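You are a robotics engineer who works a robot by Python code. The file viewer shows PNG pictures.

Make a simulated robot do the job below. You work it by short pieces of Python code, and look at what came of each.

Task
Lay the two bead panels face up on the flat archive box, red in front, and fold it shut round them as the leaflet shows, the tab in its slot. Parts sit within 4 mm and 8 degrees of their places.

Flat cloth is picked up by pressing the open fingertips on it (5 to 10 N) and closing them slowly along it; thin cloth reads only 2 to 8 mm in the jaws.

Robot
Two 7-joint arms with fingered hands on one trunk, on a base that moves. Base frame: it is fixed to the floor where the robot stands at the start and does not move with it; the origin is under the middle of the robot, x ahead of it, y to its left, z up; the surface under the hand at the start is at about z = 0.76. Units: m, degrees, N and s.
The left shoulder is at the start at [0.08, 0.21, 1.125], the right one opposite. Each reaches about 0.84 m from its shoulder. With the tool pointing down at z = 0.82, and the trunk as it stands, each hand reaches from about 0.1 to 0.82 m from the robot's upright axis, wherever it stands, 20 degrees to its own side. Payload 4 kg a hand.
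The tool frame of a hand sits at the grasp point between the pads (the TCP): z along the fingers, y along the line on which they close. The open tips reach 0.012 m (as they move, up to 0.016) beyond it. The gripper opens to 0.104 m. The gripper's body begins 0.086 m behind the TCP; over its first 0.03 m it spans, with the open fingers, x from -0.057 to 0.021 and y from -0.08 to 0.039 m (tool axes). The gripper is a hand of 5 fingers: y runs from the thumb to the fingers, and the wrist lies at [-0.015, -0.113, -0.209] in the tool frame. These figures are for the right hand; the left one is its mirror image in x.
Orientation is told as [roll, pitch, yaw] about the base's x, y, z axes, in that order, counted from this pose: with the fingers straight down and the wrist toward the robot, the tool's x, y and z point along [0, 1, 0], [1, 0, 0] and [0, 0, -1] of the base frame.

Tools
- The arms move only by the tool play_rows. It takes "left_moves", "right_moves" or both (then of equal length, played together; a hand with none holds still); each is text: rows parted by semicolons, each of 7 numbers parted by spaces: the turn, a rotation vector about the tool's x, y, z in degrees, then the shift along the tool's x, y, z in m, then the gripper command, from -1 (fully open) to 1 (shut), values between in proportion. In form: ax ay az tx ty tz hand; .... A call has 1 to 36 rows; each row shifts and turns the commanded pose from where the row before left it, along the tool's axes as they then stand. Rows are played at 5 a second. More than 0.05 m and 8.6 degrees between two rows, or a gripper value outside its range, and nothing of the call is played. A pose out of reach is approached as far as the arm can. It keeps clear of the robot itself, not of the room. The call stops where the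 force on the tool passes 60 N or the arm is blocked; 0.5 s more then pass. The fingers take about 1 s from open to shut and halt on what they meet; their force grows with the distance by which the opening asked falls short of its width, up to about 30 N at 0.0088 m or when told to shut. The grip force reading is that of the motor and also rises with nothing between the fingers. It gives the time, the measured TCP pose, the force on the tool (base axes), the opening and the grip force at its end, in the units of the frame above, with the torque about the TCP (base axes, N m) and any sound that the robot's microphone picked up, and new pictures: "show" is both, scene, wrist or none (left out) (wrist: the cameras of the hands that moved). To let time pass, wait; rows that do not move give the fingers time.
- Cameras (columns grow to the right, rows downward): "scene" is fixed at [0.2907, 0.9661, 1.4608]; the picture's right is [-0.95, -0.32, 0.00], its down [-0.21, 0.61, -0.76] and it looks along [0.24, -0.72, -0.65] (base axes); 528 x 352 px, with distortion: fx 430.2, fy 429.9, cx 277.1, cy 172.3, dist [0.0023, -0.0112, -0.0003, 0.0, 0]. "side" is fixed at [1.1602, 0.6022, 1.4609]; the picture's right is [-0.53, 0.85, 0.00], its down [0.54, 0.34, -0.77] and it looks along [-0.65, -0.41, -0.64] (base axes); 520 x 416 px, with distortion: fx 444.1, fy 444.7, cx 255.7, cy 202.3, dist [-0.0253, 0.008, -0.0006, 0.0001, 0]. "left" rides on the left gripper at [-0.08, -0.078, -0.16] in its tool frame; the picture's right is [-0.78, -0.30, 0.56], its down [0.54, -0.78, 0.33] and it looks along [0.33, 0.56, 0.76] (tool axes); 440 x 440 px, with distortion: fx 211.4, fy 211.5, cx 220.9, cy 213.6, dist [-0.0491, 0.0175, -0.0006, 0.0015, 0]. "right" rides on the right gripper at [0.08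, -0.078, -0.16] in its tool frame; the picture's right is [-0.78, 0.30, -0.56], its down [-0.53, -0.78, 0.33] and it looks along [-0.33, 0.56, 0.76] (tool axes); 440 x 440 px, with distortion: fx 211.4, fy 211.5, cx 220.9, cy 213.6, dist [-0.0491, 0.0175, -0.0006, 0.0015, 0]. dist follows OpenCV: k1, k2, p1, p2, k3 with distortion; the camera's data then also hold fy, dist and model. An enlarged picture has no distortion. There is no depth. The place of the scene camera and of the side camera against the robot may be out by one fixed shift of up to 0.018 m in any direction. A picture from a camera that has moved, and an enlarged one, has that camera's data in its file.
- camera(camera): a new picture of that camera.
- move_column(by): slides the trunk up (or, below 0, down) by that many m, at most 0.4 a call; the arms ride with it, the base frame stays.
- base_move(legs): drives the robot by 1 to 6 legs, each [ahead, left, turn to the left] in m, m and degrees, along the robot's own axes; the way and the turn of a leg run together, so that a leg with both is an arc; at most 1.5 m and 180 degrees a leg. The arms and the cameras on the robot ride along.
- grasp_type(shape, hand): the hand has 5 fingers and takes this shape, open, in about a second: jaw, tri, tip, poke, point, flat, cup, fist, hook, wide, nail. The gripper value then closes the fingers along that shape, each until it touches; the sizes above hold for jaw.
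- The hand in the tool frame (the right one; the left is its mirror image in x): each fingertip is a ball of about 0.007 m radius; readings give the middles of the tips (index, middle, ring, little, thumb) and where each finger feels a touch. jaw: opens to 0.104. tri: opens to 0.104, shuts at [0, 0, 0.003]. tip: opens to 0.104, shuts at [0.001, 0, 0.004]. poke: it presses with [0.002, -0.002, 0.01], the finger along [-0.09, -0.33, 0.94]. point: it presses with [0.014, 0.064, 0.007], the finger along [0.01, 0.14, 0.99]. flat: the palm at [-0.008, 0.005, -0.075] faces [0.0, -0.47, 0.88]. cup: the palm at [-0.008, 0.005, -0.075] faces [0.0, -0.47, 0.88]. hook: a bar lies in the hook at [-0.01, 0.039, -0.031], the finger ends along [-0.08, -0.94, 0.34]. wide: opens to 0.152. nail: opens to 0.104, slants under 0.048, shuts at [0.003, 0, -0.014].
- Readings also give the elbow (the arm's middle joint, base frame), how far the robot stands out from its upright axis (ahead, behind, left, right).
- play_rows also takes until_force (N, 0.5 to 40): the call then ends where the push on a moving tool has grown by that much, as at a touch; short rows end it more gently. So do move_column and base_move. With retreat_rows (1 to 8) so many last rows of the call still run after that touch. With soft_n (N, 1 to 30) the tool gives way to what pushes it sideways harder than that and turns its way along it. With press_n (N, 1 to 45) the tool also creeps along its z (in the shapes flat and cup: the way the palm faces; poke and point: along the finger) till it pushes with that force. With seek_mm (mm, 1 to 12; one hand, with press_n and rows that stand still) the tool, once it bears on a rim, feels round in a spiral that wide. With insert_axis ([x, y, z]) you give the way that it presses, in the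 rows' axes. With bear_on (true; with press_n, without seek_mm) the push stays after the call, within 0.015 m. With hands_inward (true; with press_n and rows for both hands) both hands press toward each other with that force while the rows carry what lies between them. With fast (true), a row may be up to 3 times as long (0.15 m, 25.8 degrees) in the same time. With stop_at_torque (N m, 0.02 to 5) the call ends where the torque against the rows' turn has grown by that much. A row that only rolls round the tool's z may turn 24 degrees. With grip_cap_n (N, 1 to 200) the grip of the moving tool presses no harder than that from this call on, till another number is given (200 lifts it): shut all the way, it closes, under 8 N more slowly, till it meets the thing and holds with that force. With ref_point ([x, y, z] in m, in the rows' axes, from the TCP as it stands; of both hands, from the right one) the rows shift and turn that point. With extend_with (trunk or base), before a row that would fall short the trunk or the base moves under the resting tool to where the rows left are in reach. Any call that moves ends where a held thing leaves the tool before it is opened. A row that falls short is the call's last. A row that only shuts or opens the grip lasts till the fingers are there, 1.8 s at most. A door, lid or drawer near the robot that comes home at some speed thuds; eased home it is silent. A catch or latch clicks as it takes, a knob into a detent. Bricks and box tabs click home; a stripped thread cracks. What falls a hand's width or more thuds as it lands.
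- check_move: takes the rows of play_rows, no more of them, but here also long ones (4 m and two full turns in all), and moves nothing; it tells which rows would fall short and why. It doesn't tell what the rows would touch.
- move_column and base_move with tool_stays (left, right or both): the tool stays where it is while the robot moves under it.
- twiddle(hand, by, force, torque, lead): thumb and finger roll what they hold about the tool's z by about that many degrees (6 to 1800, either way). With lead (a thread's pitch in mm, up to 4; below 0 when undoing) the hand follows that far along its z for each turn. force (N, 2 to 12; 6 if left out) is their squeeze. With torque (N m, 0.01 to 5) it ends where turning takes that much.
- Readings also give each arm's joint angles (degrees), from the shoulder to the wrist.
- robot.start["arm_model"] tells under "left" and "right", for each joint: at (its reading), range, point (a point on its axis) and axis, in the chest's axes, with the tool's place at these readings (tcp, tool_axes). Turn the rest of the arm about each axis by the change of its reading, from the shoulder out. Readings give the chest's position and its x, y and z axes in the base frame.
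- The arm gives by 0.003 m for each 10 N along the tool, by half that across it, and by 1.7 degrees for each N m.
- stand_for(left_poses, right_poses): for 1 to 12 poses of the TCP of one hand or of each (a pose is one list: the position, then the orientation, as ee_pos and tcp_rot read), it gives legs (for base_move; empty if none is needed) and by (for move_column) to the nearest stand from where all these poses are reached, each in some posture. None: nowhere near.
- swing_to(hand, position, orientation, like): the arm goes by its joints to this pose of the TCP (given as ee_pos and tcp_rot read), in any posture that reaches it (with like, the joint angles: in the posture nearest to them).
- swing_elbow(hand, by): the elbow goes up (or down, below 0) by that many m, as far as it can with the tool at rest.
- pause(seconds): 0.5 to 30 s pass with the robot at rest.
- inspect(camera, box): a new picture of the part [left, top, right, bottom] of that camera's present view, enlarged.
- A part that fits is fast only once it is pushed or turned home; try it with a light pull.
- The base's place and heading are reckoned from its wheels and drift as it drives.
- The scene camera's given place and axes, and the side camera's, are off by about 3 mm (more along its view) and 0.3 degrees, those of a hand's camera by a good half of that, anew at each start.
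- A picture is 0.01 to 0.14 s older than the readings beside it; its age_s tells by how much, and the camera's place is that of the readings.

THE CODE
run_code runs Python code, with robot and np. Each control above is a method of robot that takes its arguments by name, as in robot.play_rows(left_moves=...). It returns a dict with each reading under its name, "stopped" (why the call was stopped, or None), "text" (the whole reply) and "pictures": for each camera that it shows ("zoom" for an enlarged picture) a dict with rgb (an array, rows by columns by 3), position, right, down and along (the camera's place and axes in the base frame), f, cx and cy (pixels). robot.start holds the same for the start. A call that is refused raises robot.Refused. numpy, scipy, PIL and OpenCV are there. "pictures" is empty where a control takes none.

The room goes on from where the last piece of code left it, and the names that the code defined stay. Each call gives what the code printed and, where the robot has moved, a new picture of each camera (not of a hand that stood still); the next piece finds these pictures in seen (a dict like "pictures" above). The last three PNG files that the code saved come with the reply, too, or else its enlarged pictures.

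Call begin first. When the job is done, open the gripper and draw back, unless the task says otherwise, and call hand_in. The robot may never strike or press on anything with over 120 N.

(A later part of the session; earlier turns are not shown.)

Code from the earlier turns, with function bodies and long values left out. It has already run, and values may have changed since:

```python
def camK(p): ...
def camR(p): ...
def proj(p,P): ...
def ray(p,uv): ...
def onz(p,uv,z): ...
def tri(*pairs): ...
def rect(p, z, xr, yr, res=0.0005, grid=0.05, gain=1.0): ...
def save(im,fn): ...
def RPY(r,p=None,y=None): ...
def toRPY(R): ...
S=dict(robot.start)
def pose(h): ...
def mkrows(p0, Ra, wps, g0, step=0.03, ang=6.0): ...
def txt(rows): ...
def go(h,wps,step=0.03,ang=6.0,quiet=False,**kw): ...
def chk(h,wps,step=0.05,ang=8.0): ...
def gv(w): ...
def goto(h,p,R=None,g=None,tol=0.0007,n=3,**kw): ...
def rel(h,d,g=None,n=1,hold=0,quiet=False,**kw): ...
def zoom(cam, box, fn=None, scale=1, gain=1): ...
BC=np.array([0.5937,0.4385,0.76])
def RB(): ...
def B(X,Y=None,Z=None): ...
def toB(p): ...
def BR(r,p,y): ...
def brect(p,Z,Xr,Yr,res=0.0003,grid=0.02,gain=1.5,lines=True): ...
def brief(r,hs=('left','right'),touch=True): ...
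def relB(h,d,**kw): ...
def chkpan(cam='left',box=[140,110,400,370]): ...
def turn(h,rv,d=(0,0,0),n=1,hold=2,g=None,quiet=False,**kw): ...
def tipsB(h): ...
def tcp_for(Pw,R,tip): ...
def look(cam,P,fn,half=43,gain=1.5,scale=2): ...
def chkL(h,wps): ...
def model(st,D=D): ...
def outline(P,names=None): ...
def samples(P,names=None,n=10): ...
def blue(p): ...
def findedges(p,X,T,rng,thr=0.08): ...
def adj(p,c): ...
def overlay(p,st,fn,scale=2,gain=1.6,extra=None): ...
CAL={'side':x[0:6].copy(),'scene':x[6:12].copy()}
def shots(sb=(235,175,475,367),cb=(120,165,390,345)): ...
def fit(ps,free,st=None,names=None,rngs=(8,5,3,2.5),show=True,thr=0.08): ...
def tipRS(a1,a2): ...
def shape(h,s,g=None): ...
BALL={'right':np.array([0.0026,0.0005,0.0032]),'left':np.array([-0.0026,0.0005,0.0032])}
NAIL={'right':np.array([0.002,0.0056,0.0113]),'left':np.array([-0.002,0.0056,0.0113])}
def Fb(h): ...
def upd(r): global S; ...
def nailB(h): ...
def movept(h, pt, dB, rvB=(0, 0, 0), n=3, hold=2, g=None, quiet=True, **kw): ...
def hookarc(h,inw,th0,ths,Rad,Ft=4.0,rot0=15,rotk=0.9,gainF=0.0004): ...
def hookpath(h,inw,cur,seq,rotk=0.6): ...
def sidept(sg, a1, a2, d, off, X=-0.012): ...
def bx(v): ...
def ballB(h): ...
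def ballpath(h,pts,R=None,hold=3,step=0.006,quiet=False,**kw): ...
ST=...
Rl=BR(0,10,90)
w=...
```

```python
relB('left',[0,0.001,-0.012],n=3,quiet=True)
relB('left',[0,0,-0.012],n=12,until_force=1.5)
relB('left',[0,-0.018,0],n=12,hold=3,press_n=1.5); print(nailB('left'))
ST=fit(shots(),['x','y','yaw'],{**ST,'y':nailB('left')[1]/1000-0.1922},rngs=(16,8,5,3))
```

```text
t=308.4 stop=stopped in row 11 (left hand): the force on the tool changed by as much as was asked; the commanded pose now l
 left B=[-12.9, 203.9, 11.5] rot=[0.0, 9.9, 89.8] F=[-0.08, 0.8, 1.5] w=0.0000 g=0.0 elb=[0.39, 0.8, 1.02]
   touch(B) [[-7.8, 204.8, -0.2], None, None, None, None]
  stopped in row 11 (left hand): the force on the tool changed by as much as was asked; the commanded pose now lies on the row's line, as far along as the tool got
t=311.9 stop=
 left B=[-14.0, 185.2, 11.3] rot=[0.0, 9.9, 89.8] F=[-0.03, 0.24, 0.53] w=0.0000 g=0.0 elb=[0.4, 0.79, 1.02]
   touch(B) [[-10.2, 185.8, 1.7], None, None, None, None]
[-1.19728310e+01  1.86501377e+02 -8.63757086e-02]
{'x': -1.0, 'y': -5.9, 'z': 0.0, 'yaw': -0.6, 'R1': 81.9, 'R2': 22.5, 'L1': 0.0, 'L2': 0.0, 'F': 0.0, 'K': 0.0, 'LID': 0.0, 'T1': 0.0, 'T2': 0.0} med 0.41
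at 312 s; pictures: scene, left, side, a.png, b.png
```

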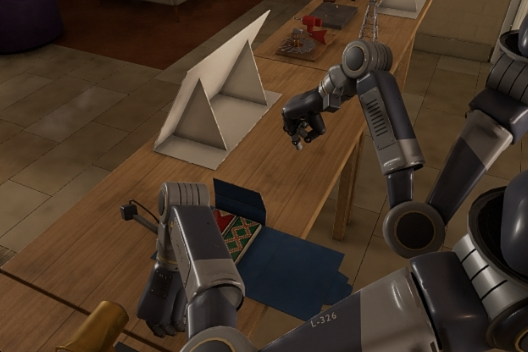

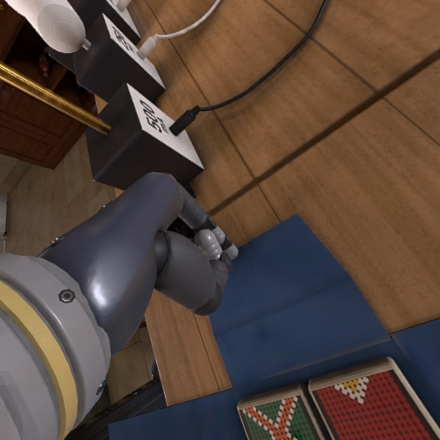

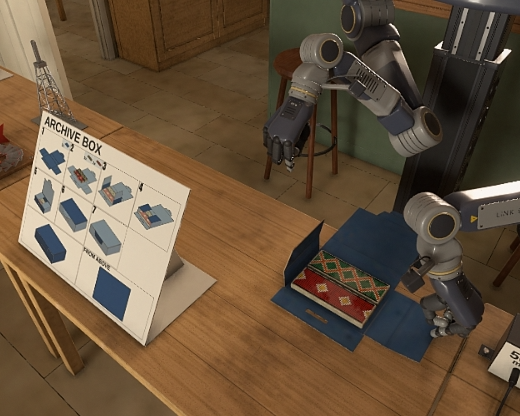

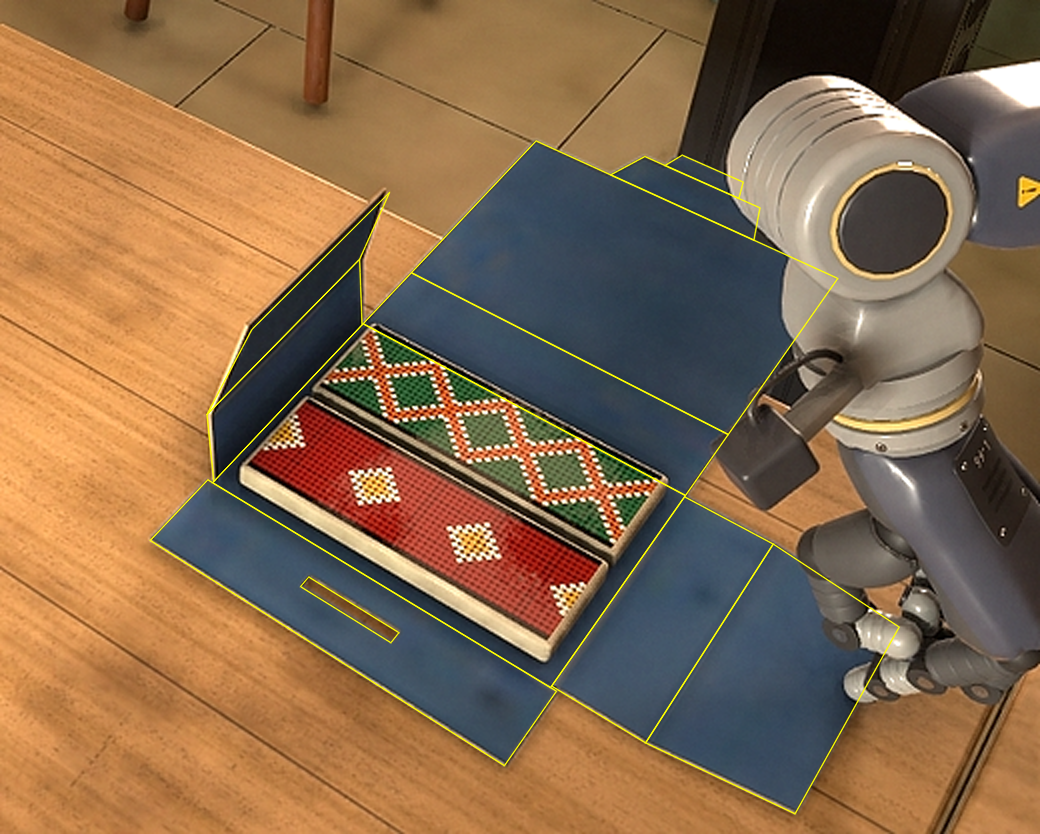

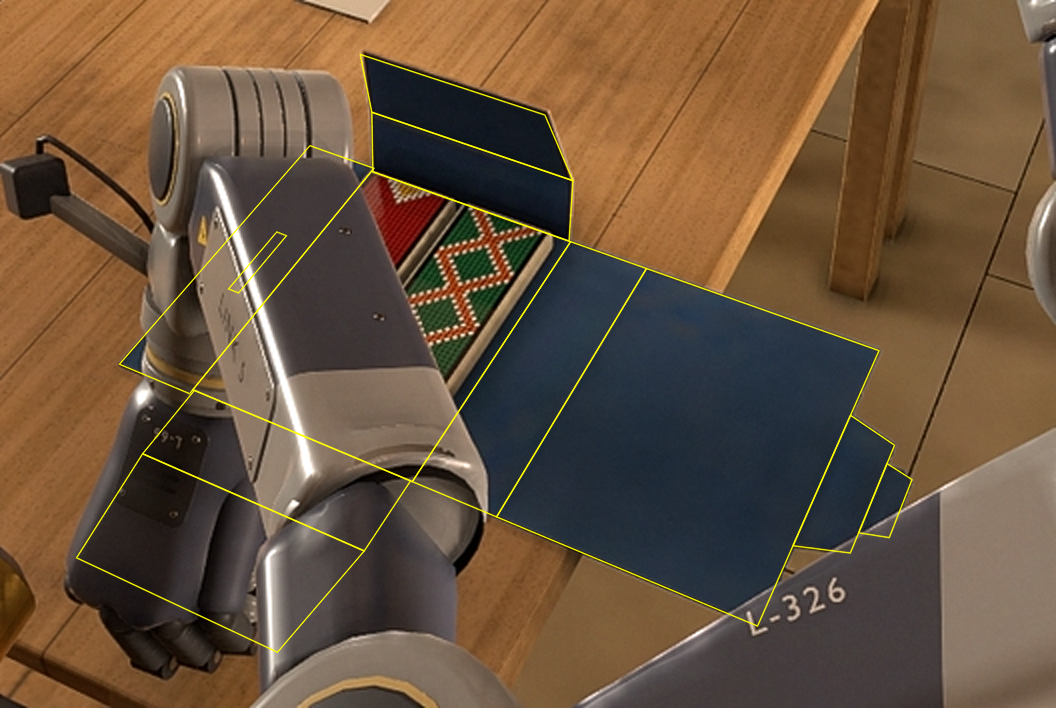

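```python
relB('left',[0,-0.022,0],n=14,hold=3,press_n=1.5); print(nailB('left'))
ST=fit(shots((215,170,455,362),(120,150,390,330)),['x','y','yaw'],{**ST,'y':nailB('left')[1]/1000-0.1922},rngs=(16,8,5,3),show=False)
def shots(sb=(215,170,455,362),cb=(120,150,390,330)):
    return [adj(zoom('side',sb),CAL['side']),adj(zoom('scene',cb),CAL['scene'])]
shape('right','jaw',gv(0.095))
Rh=BR(0,0,75)
w=[(B(-0.16,-0.15,0.16),BR(0,0,40),None),(bx([-0.116,-0.005,0.15]),Rh,None),(bx([-0.116,-0.005,0.035]),Rh,None)]
chk('right',w); go('right',w); print(tipsB('right').round(1))
```

```text
t=315.4 stop=
 left B=[-14.5, 163.5, 13.8] rot=[-0.1, 9.9, 89.7] F=[-0.11, 0.28, 2.86] w=0.0000 g=0.0 elb=[0.4, 0.78, 1.02]
   touch(B) [[-9.0, 166.0, 2.8], None, None, None, None]
[-12.49948102 164.72801154   2.41707947]
{'x': -1.2, 'y': -15.9, 'z': 0.0, 'yaw': -0.5, 'R1': 81.9, 'R2': 22.5, 'L1': 0.0, 'L2': 0.0, 'F': 0.0, 'K': 0.0, 'LID': 0.0, 'T1': 0.0, 'T2': 0.0} med 0.38
every row is in reach
right fingertips at the last pose, as now bent (base frame): [[0.489, 0.484, 0.792], [0.505, 0.479, 0.792], [0.52, 0.473, 0.796], [0.533, 0.465, 0.812], [0.455, 0.38, 0.792]]
t=321.2 stop=
 right B=[-115.9, -20.1, 34.6] rot=[-0.2, 0.0, 75.0] F=[-0.11, 0.09, 0.4] w=0.0939 g=0.1 elb=[0.21, 0.5, 1.03]
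[[-107.7   33.8   31.3]
 [ -90.6   29.4   31. ]
 [ -76.3   25.9   35. ]
 [ -62.1   18.8   50.7]
 [-130.6  -73.1   31.2]]
at 321 s; pictures: scene, right, left, side, 318_zoom.png, 319_zoom.png
```

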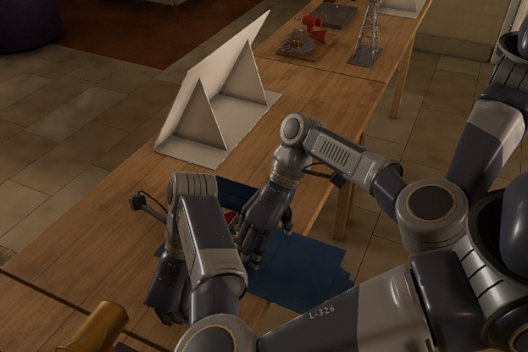

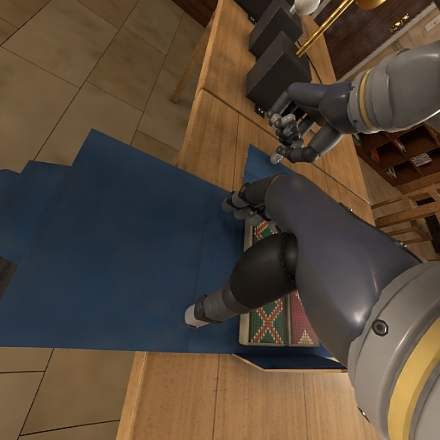

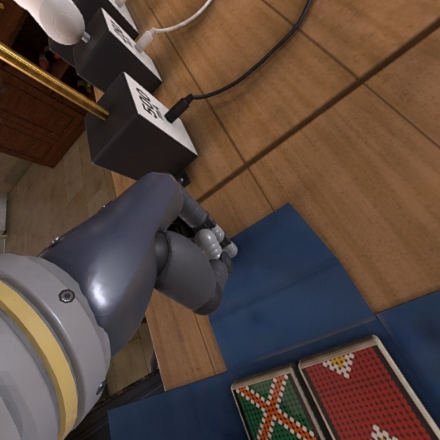

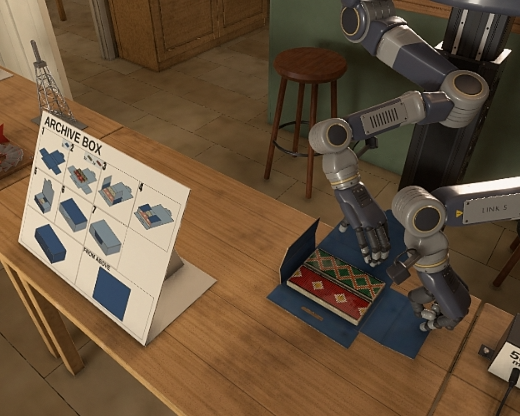

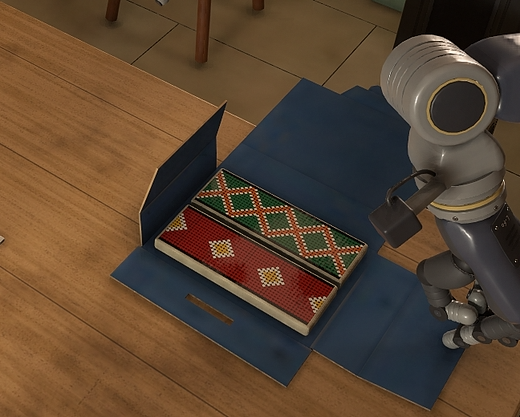

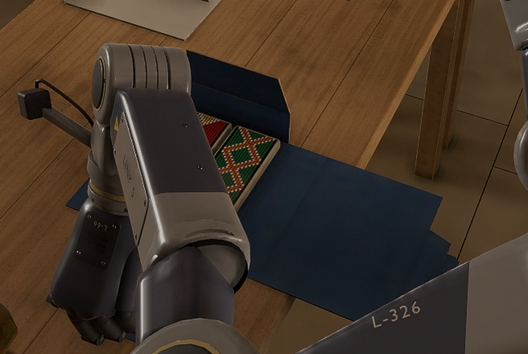

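```python
relB('left',[0,0,0.012],n=2,quiet=True)
relB('right',[-0.002,0,-0.014],n=4,quiet=True)
relB('right',[0,0,-0.010],n=5,until_force=2)
relB('right',[0,0,0],n=1,hold=8,press_n=20,bear_on=True)
Rl=BR(0,22,90)
go('left',[(tcp_for(bx([-0.025,0.200,0.016]),Rl,NAIL['left']),Rl,None),(tcp_for(bx([-0.025,0.200,0.007]),Rl,NAIL['left']),Rl,None)],step=0.01)
relB('left',[0,0,-0.012],n=12,until_force=1.5); print(nailB('left'))
def edgein(h,inw,first=0.005,Fth=3.5):
    inw=np.array(inw,float)
    relB(h,inw*first,n=4,hold=2,press_n=2,quiet=True)
    for i in range(7):
        r=relB(h,inw*0.0015,n=2,hold=3,press_n=2,quiet=True)
        print(nailB(h).round(1),Fb(h).round(2))
        if Fb(h)@inw<-Fth: return True
    return False
print(edgein('left',[0,-1,0]))
look('side',bx([-0.02,0.19,0.015]),'a.png',half=40)
```

```text
t=324.7 stop=stopped in row 5 (right hand): the force on the tool changed by as much as was asked; the commanded pose now l
 right B=[-118.1, -20.2, 13.8] rot=[-0.2, 0.0, 75.0] F=[-0.57, -0.36, 0.5] w=0.0937 g=0.0 elb=[0.21, 0.5, 1.02]
  stopped in row 5 (right hand): the force on the tool changed by as much as was asked; the commanded pose now lies on the row's line, as far along as the tool got
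t=327.0 stop=
 right B=[-117.8, -19.3, 11.2] rot=[-0.8, -1.6, 75.2] F=[-1.86, -2.19, 17.88] w=0.0953 g=0.0 elb=[0.21, 0.5, 1.02]
   touch(B) [None, [-95.6, 33.0, 1.6], None, None, [-131.8, -73.0, 0.2]]
  right_still pressing with: 20
t=329.0 stop=
 left B=[-24.4, 187.1, 18.3] rot=[0.1, 22.2, 90.2] F=[0.14, -0.39, 0.0] w=0.0000 g=0.0 elb=[0.37, 0.82, 1.0]
  right_still pressing with: 20
t=331.4 stop=stopped in row 9 (left hand): the force on the tool changed by as much as was asked; the commanded pose now li
 left B=[-25.8, 185.0, 11.8] rot=[0.1, 22.2, 90.2] F=[-0.64, 0.34, -0.1] w=0.0000 g=0.1 elb=[0.37, 0.82, 1.0]
  right_still pressing with: 20
  stopped in row 9 (left hand): the force on the tool changed by as much as was asked; the commanded pose now lies on the row's line, as far along as the tool got
[-23.83241284 183.83428295   0.40311666]
[-22.9 177.4   0.9] [0.   0.18 3.65]
[-23.2 176.7  -0.3] [-0.18  0.91  1.53]
[-22.8 177.2  -0.4] [-0.55  3.37  0.67]
[-24.2 172.4  -0.2] [-0.23  0.09  1.99]
[-22.8 171.8   2.9] [ 0.8  -0.15  4.08]
[-22.4 170.7   1.5] [0.27 0.33 1.84]
[-23.9 169.9   2.3] [0.41 0.01 2.11]
False
at 343 s; pictures: scene, right, left, side, a.png
```

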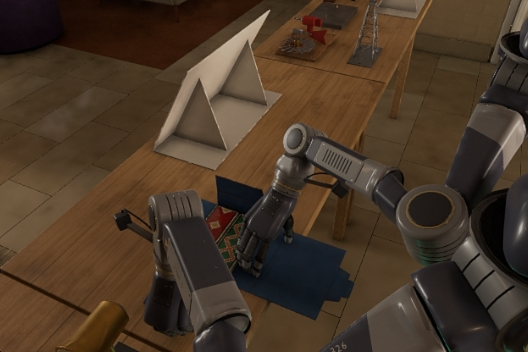

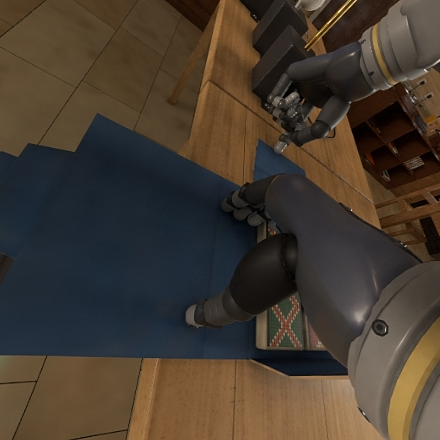

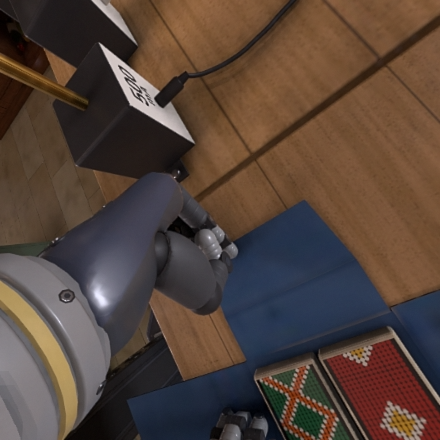

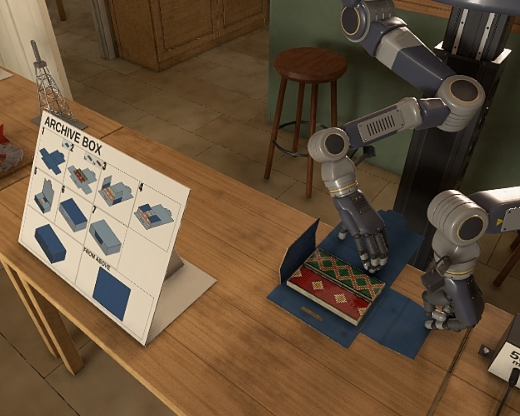

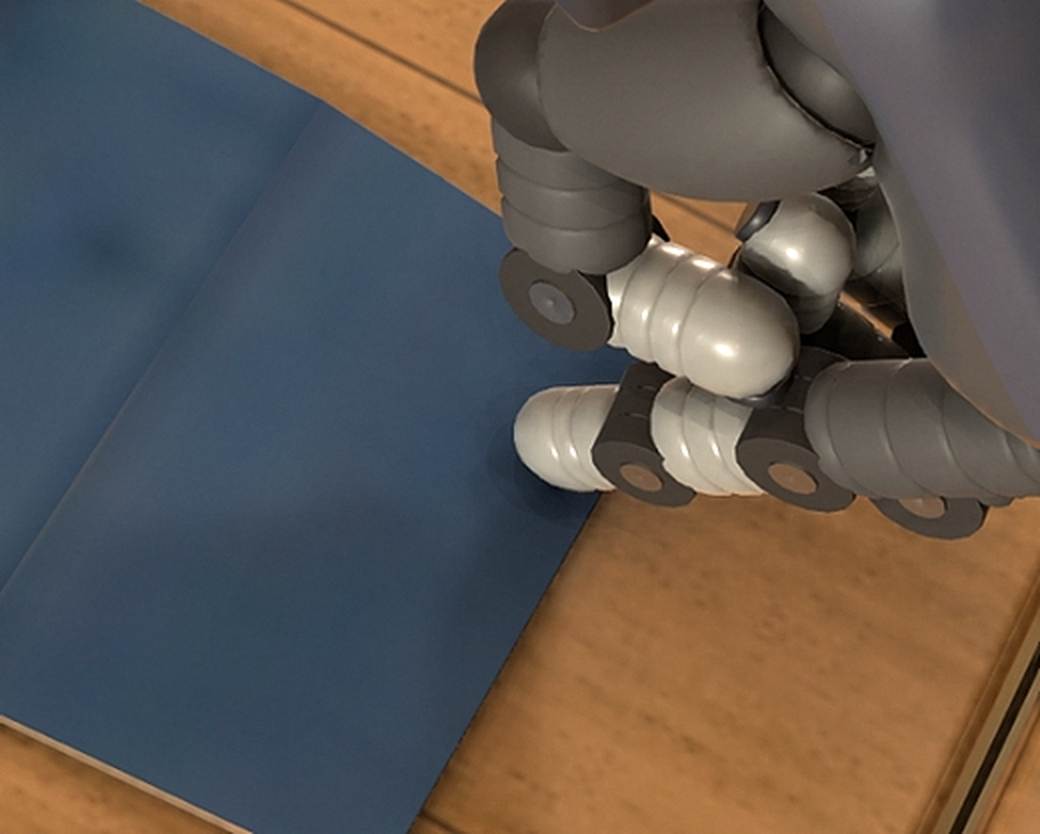

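```python
relB('left',[0,0,0.006],n=2,quiet=True); relB('left',[0,0.012,0],n=3,quiet=True)
relB('left',[0,0,-0.012],n=12,until_force=1.5,quiet=True); print(nailB('left'))
def edgein(h,inw,Fth=3.0,Fz=3.0,nmax=10):
    inw=np.array(inw,float); relB(h,[0,0,0],hold=3,quiet=True)
    for i in range(nmax):
        F=Fb(h); dz=-np.clip((Fz-F[2])*0.0003,-0.0005,0.001)
        r=relB(h,inw*0.0012+[0,0,dz],n=2,hold=3,quiet=True); F=Fb(h)
        print(nailB(h).round(1),F.round(2))
        if F@inw<-(Fth+0.35*max(F[2],0)): return True
    return False
print(edgein('left',[0,-1,0]))
look('side',bx([-0.02,0.19,0.015]),'a.png',half=40)
```

```text
[-22.19733651 180.68681963  -1.79688334]
[-23.1 180.1  -0.7] [-0.05 -0.04  0.07]
[-24.4 178.9  -1.1] [0.93 0.64 3.2 ]
[-22.8 178.5   0.5] [0.09 1.43 0.44]
[-23.6 177.9  -2.7] [-0.17  5.98  0.07]
True
at 354 s; pictures: scene, left, side, a.png
```

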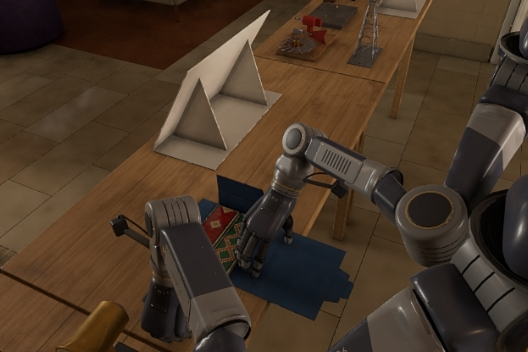

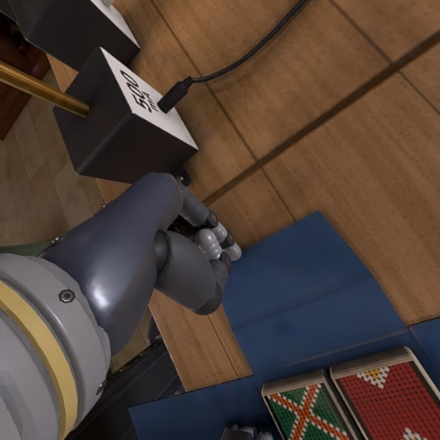

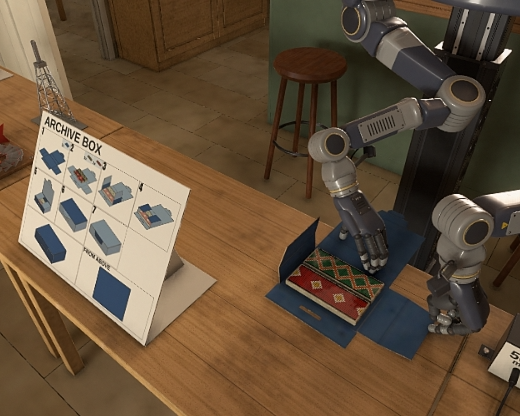

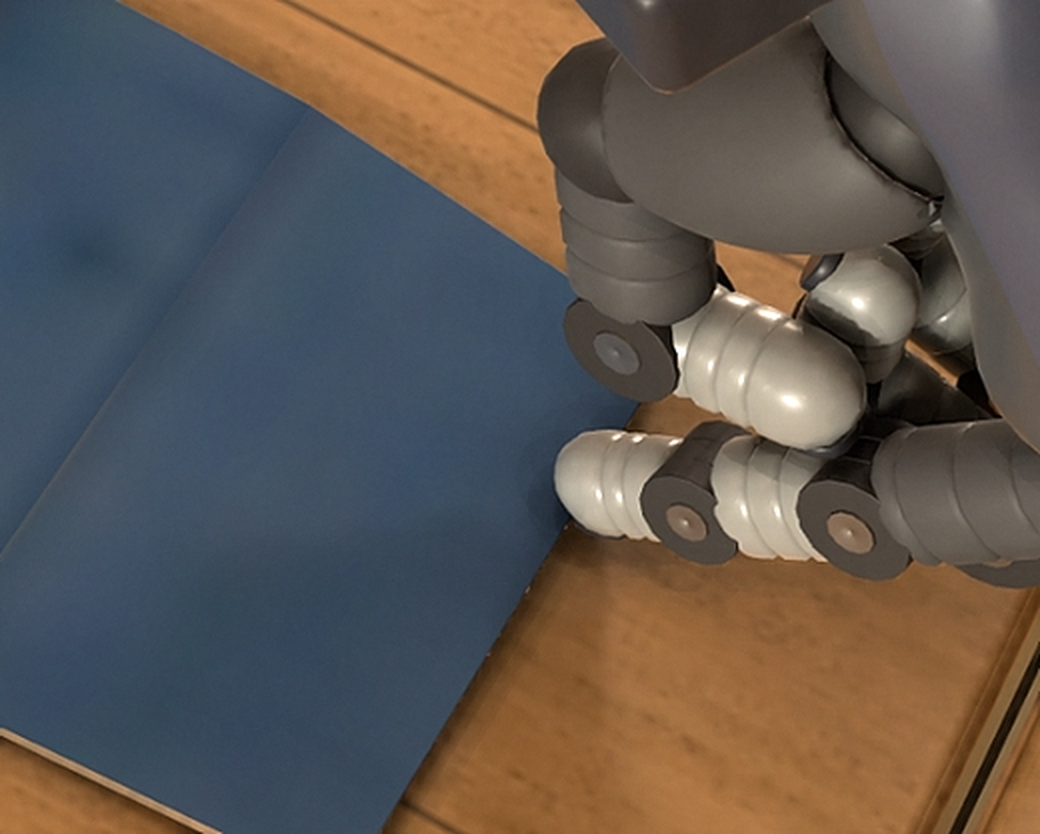

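```python
relB('left',[0,0,0.003],n=2,hold=3); print(nailB('left'))
th=hookarc('left',[0,-1,0],2,[10,18,26,34],0.061,Ft=4.5)
ST=fit(shots(),['x','y','yaw','L1','L2'],{**ST,'L2':15,'L1':10},rngs=(14,8,5,3))
```

```text
t=355.9 stop=
 left B=[-26.6, 177.8, 12.4] rot=[0.0, 22.0, 90.0] F=[0.3, -0.23, 0.19] w=0.0000 g=0.1 elb=[0.37, 0.82, 0.99]
   touch(B) [[-21.4, 177.1, 0.4], None, None, None, None]
  right_still pressing with: 20
[-24.57534231 176.6477338    1.0022365 ]
10 [-24.1 174.2   9. ] Fr -0.03 Ft 0.00 Fx 0.10 [ 0. 22. 90.]
{'x': -0.3, 'y': -19.1, 'z': 0.0, 'yaw': -2.2, 'R1': 81.9, 'R2': 22.5, 'L1': 2.0, 'L2': -3.8, 'F': 0.0, 'K': 0.0, 'LID': 0.0, 'T1': 0.0, 'T2': 0.0} med 0.38
at 358 s; pictures: scene, left, side, a.png, b.png
```

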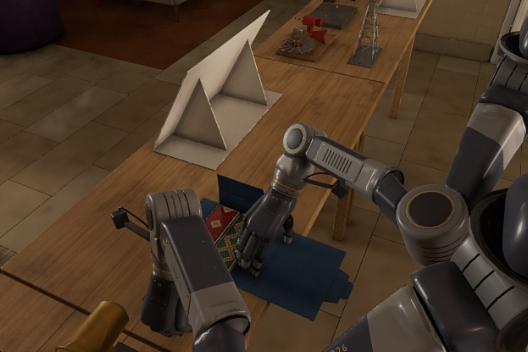

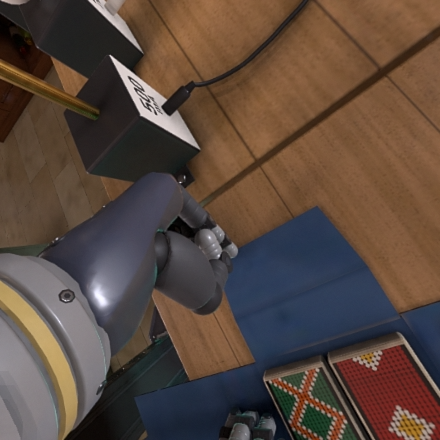

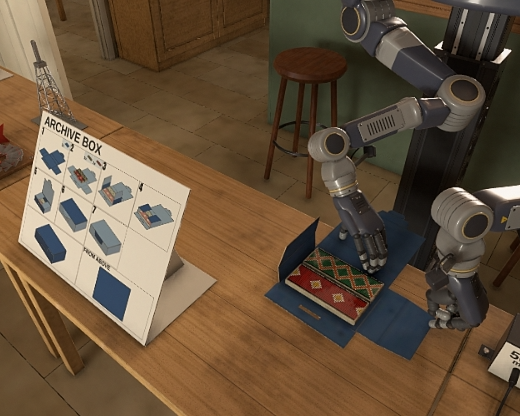

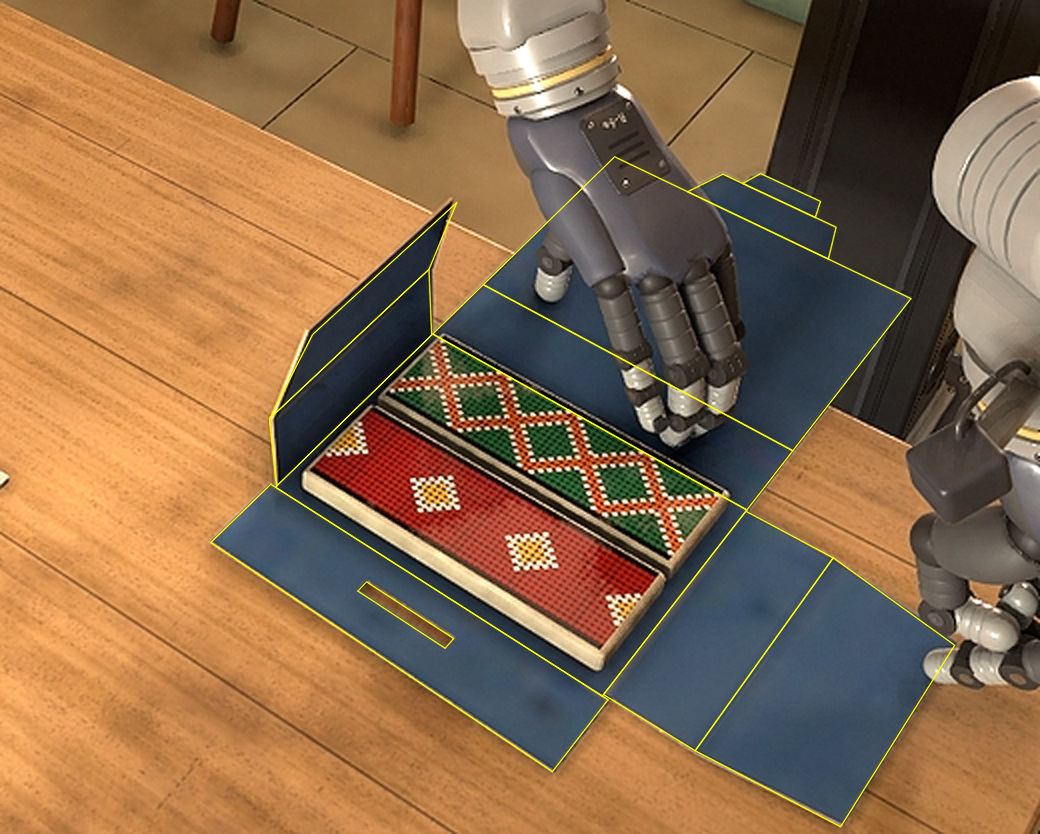

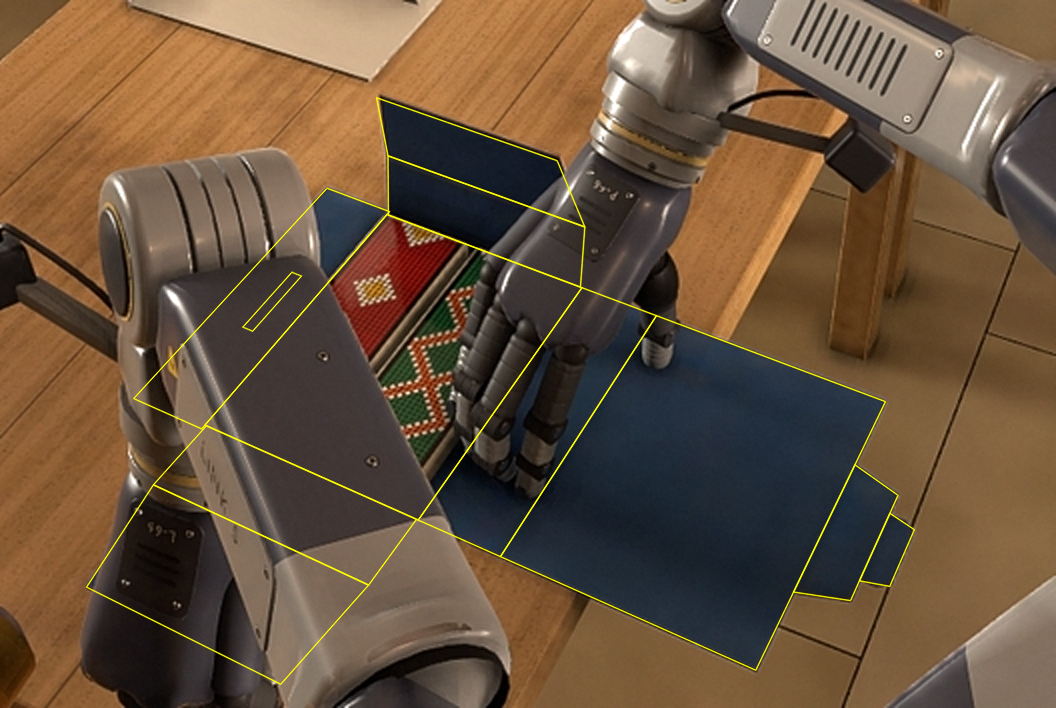

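```python
relB('left',[-0.015,0.008,0],n=3,quiet=True)
print(S['right_moment'],Fb('right'),S.get('right_touch'))
# pitch the holder 1.5 deg toward the thumb
ax=toB(BC+pose('right')[1][:,0])
turn('right',-ax*1.5*np.sign(1),[-0.002,0,0],n=2,hold=6,press_n=24,bear_on=True); print(S['right_moment'])
relB('left',[0,0,-0.014],n=14,until_force=1.5,quiet=True); print(nailB('left'))
ST=fit(shots(),['x','y','yaw'],{**ST,'L2':0,'L1':0},rngs=(8,5,3),show=False)
print(toB(bx([-0.04,0.1922,0])))
```

```text
[0.33, -0.27, -0.37] [-1.85003638e-02 -2.71655255e+00  2.03000000e+01] [None, [-0.0081, 0.0563, 0.0122], None, None, [0.0039, -0.0587, 0.009]]
t=360.7 stop=
 right B=[-118.0, -18.7, 12.1] rot=[-0.6, -1.3, 74.9] F=[0.56, 1.01, 23.85] w=0.0896 g=0.1 elb=[0.21, 0.5, 1.01]
   touch(B) [None, [-95.0, 34.8, 1.6], None, None, [-135.4, -76.0, 1.4]]
  right_still pressing with: 24
[-0.54, 0.19, 0.0]
[-39.28927611 182.95576273  -0.29451148]
{'x': -0.5, 'y': -19.2, 'z': 0.0, 'yaw': -2.2, 'R1': 81.9, 'R2': 22.5, 'L1': 0, 'L2': 0, 'F': 0.0, 'K': 0.0, 'LID': 0.0, 'T1': 0.0, 'T2': 0.0} med 0.69
[-0.03321004  0.17441005  0.        ]
at 363 s; pictures: scene, left, side, 361_zoom.png, 362_zoom.png
```

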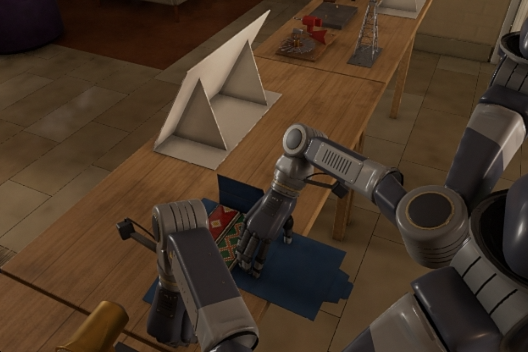

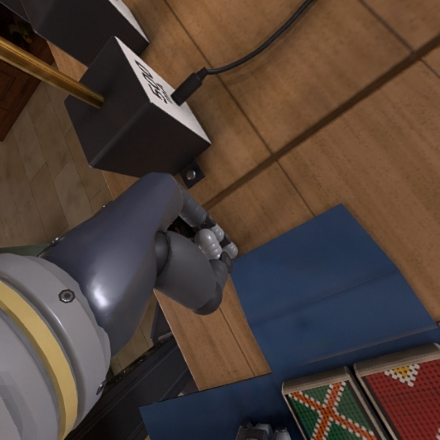

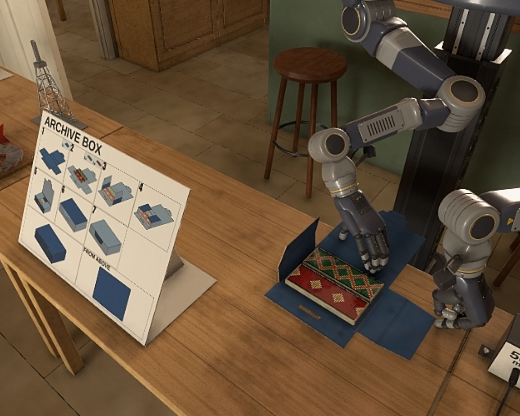

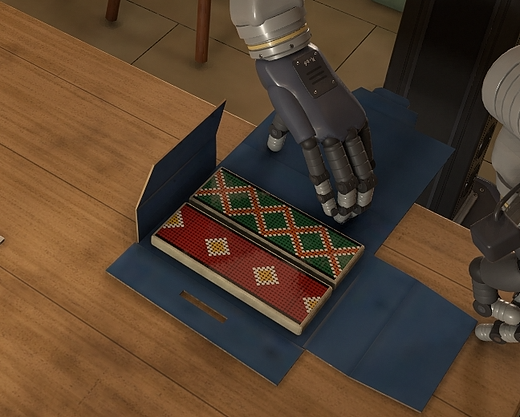

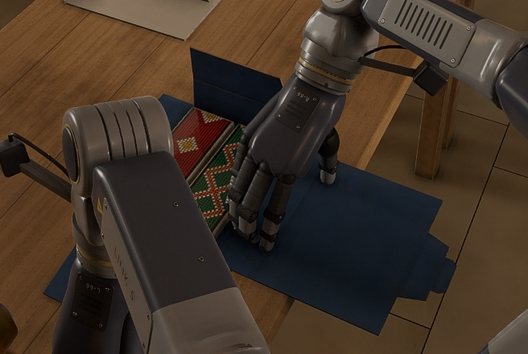

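```python
relB('left',[0.003,-0.005,0],n=4,hold=1,quiet=True)
print(edgein('left',[0,-1,0],Fth=3.0,Fz=1.2))
look('side',bx([-0.03,0.19,0.015]),'a.png',half=40)
```

```text
[-34.9 175.1   1.3] [0.48 0.58 1.4 ]
[-34.6 174.8   1.6] [-1.03 -0.02  2.82]
[-36.2 174.4   1.4] [0.53 0.83 2.53]
[-35.5 174.    0.3] [0.43 1.8  1.77]
[-35.4 171.9   0.9] [0.36 1.55 0.26]
[-34.4 171.5   1.6] [0.47 0.09 2.96]
[-35.3 169.4   3.2] [0.41 0.11 2.57]
[-35.2 168.2   2.6] [0.66 0.15 1.04]
[-34.3 166.6   2.2] [-0.03  0.35  0.17]
[-36.  164.9   1.8] [ 0.21  0.18 -0.06]
False
at 379 s; pictures: scene, left, side, a.png
```

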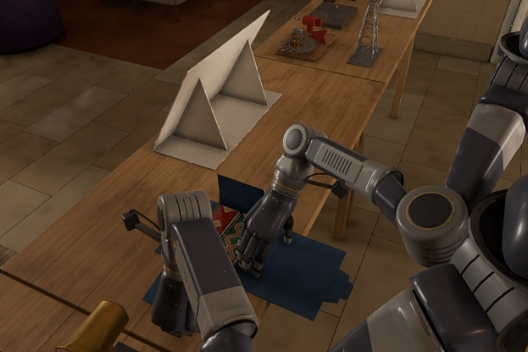

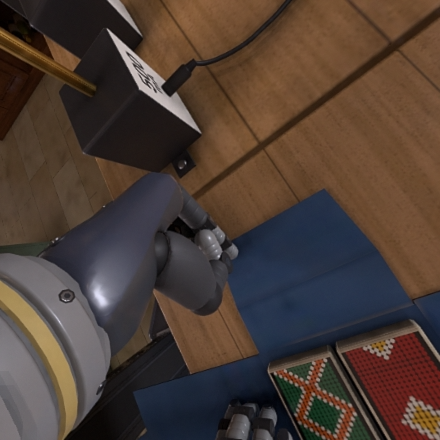

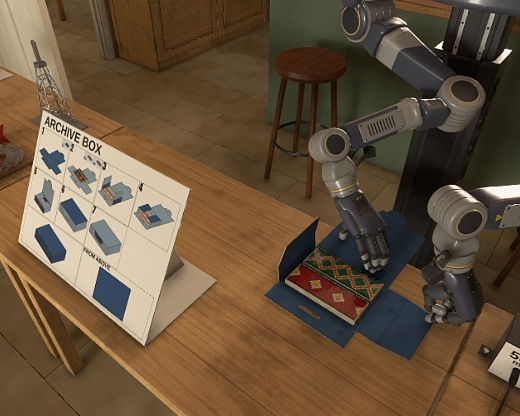

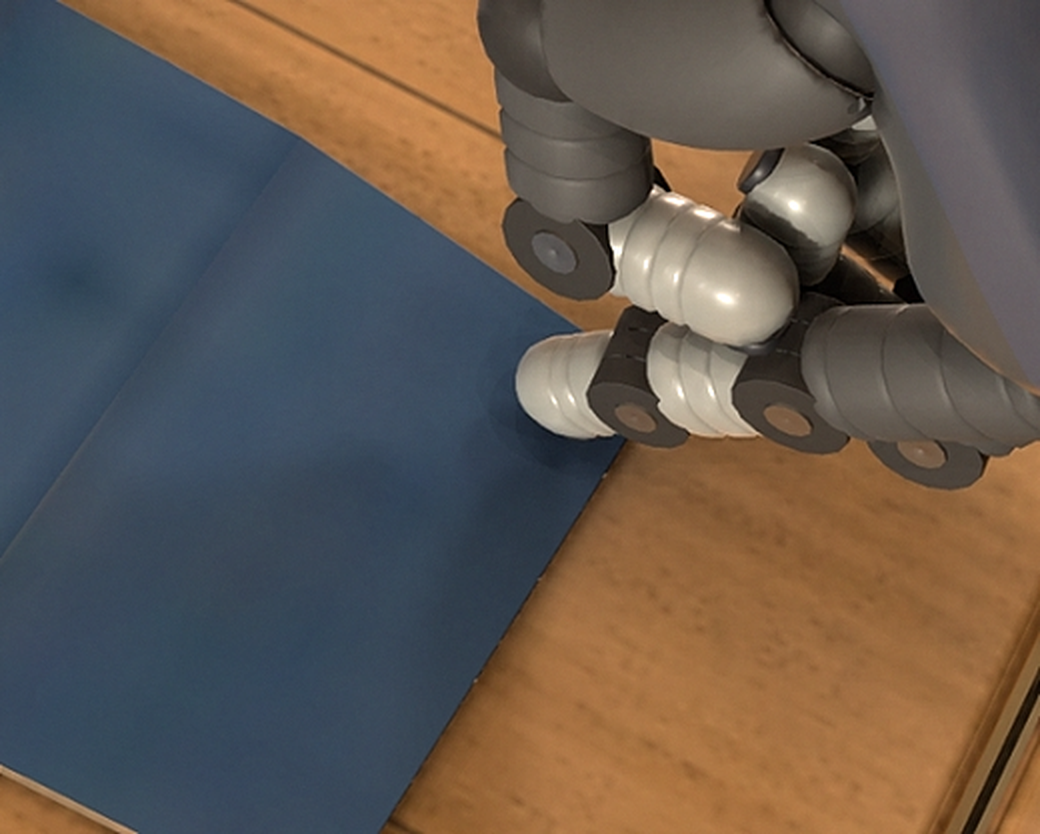

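```python
relB('left',[0,0,0.04],n=3,quiet=True)
shape('left','nail',gv(0.035)); rel('left',[0,0,0],hold=2,quiet=True); print(S['left_fingertips'])
NAILP=dict(NAIL); NAIL['left']=np.array([-0.002,0.0211,-0.0055])
Rl=BR(0,6,88)
go('left',[(tcp_for(bx([-0.03,0.200,0.03]),Rl,NAIL['left']),Rl,None),(tcp_for(bx([-0.03,0.199,0.007]),Rl,NAIL['left']),Rl,None)],step=0.01)
relB('left',[0,0,-0.012],n=12,until_force=1.5); print(nailB('left'),tipsB('left').round(1))
print(edgein('left',[0,-1,0],Fth=2.5,Fz=2.5,nmax=12))
look('side',bx([-0.03,0.19,0.015]),'a.png',half=40)
```

```text
[[-0.0017, 0.0254, -0.0138], [0.0089, -0.0038, -0.047], [0.0248, -0.0071, -0.0552], [0.0359, -0.0081, -0.0621], [-0.0025, -0.0262, -0.0153]]
t=385.5 stop=
 left B=[-24.7, 160.1, 2.0] rot=[-0.1, 6.0, 88.0] F=[-0.2, 0.98, 0.2] w=0.0354 g=0.1 elb=[0.4, 0.77, 1.01]
  right_still pressing with: 24
t=387.9 stop=stopped in row 10 (left hand): the force on the tool changed by as much as was asked; the commanded pose now l
 left B=[-25.3, 159.4, -4.3] rot=[-0.1, 6.0, 88.0] F=[0.2, 0.02, 2.3] w=0.0355 g=0.0 elb=[0.4, 0.77, 1.01]
   touch(B) [[-19.5, 184.4, -0.9], None, None, None, None]
  right_still pressing with: 24
  stopped in row 10 (left hand): the force on the tool changed by as much as was asked; the commanded pose now lies on the row's line, as far along as the tool got
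[-22.50340002 180.91477664  -1.03221695] [[-22.7 185.6   6.5]
 [-34.2 160.9  42.8]
 [-50.2 159.   51.3]
 [-61.3 159.2  58.2]
 [-23.7 134.9  13.7]]
[-22.1 182.5  -0.7] [-0.31  1.24  3.02]
[-21.9 179.1  -1.8] [0.06 0.94 2.78]
[-22.2 177.6  -0.5] [0.05 0.57 1.88]
[-22.7 176.8  -0.6] [ 0.09 -0.13  1.99]
[-21.5 176.1  -1. ] [-0.05  0.48  1.63]
[-22.7 174.6  -1.1] [-0.4   1.52  4.1 ]
[-21.6 172.8  -1.3] [-0.56  1.51  3.64]
[-23.1 172.8  -1. ] [-0.01  2.39  2.92]
[-22.9 172.5  -1. ] [-1.14  3.16  3.03]
[-22.4 172.   -0.6] [0.17 5.39 3.59]
True
at 401 s; pictures: scene, left, side, a.png
```

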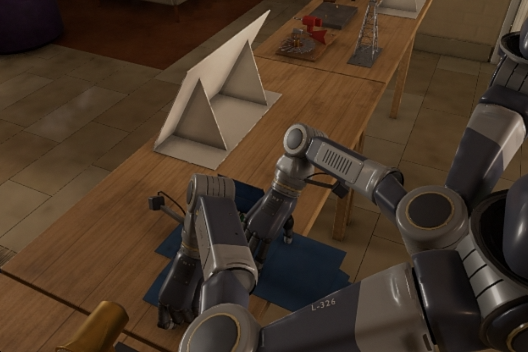

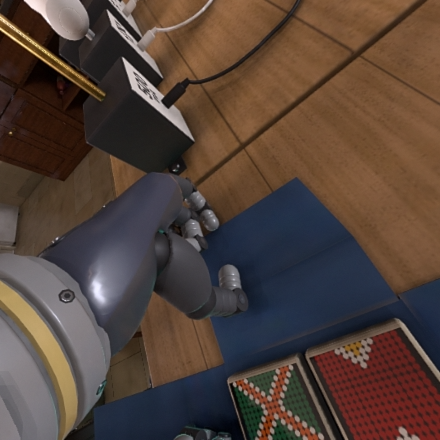

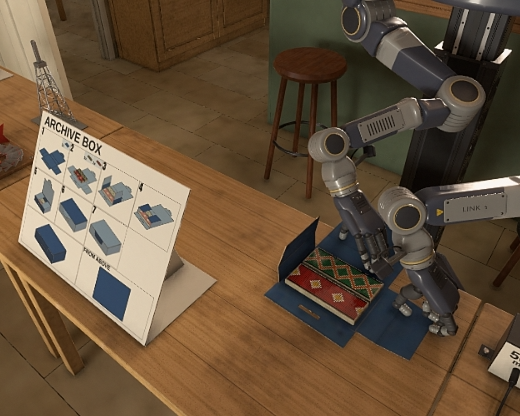

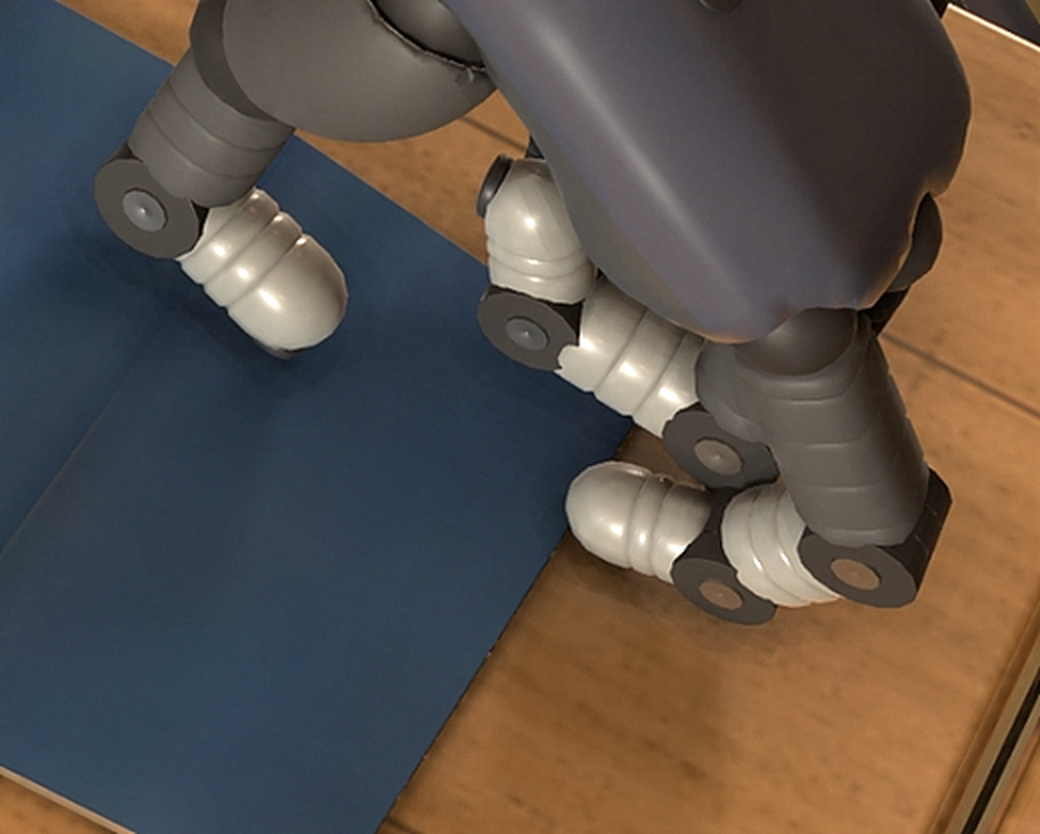

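```python
relB('left',[0,-0.0005,0.003],n=2,hold=3); print(nailB('left'))
th=hookarc('left',[0,-1,0],2,[9,16,23,30,37],0.061,Ft=4.5,rot0=9,rotk=0.5)
ST=fit(shots(),['x','y','yaw','L1','L2'],{**ST,'L2':th*0.45,'L1':th*0.3},rngs=(14,8,5,3))
```

```text
t=401.9 stop=
 left B=[-24.7, 150.2, -1.5] rot=[-0.2, 5.9, 88.0] F=[1.1, 6.09, 0.03] w=0.0355 g=0.1 elb=[0.4, 0.76, 1.01]
   touch(B) [[-27.2, 171.7, 3.8], None, None, None, None]
  right_still pressing with: 24
[-21.99483865 171.72261037   1.80885396]
9 [-21.8 172.4   8.6] Fr 7.65 Ft 0.72 Fx 2.60 [-0.2  5.9 88. ]
16 [-22.  171.4  16.1] Fr 6.32 Ft 1.12 Fx 0.88 [ 0.1  2.5 88. ]
23 [-23.5 170.   26.3] Fr 6.70 Ft 1.55 Fx 1.22 [ 0.2 -0.9 88.2]
30 [-24.5 162.7  31. ] Fr 0.18 Ft -0.23 Fx 0.06 [ 0.2 -4.4 88. ]
{'x': -0.9, 'y': -20.2, 'z': 0.0, 'yaw': -2.3, 'R1': 81.9, 'R2': 22.5, 'L1': 0.8, 'L2': -1.7, 'F': 0.0, 'K': 0.0, 'LID': 0.0, 'T1': 0.0, 'T2': 0.0} med 0.41
at 408 s; pictures: scene, left, side, a.png, b.png
```

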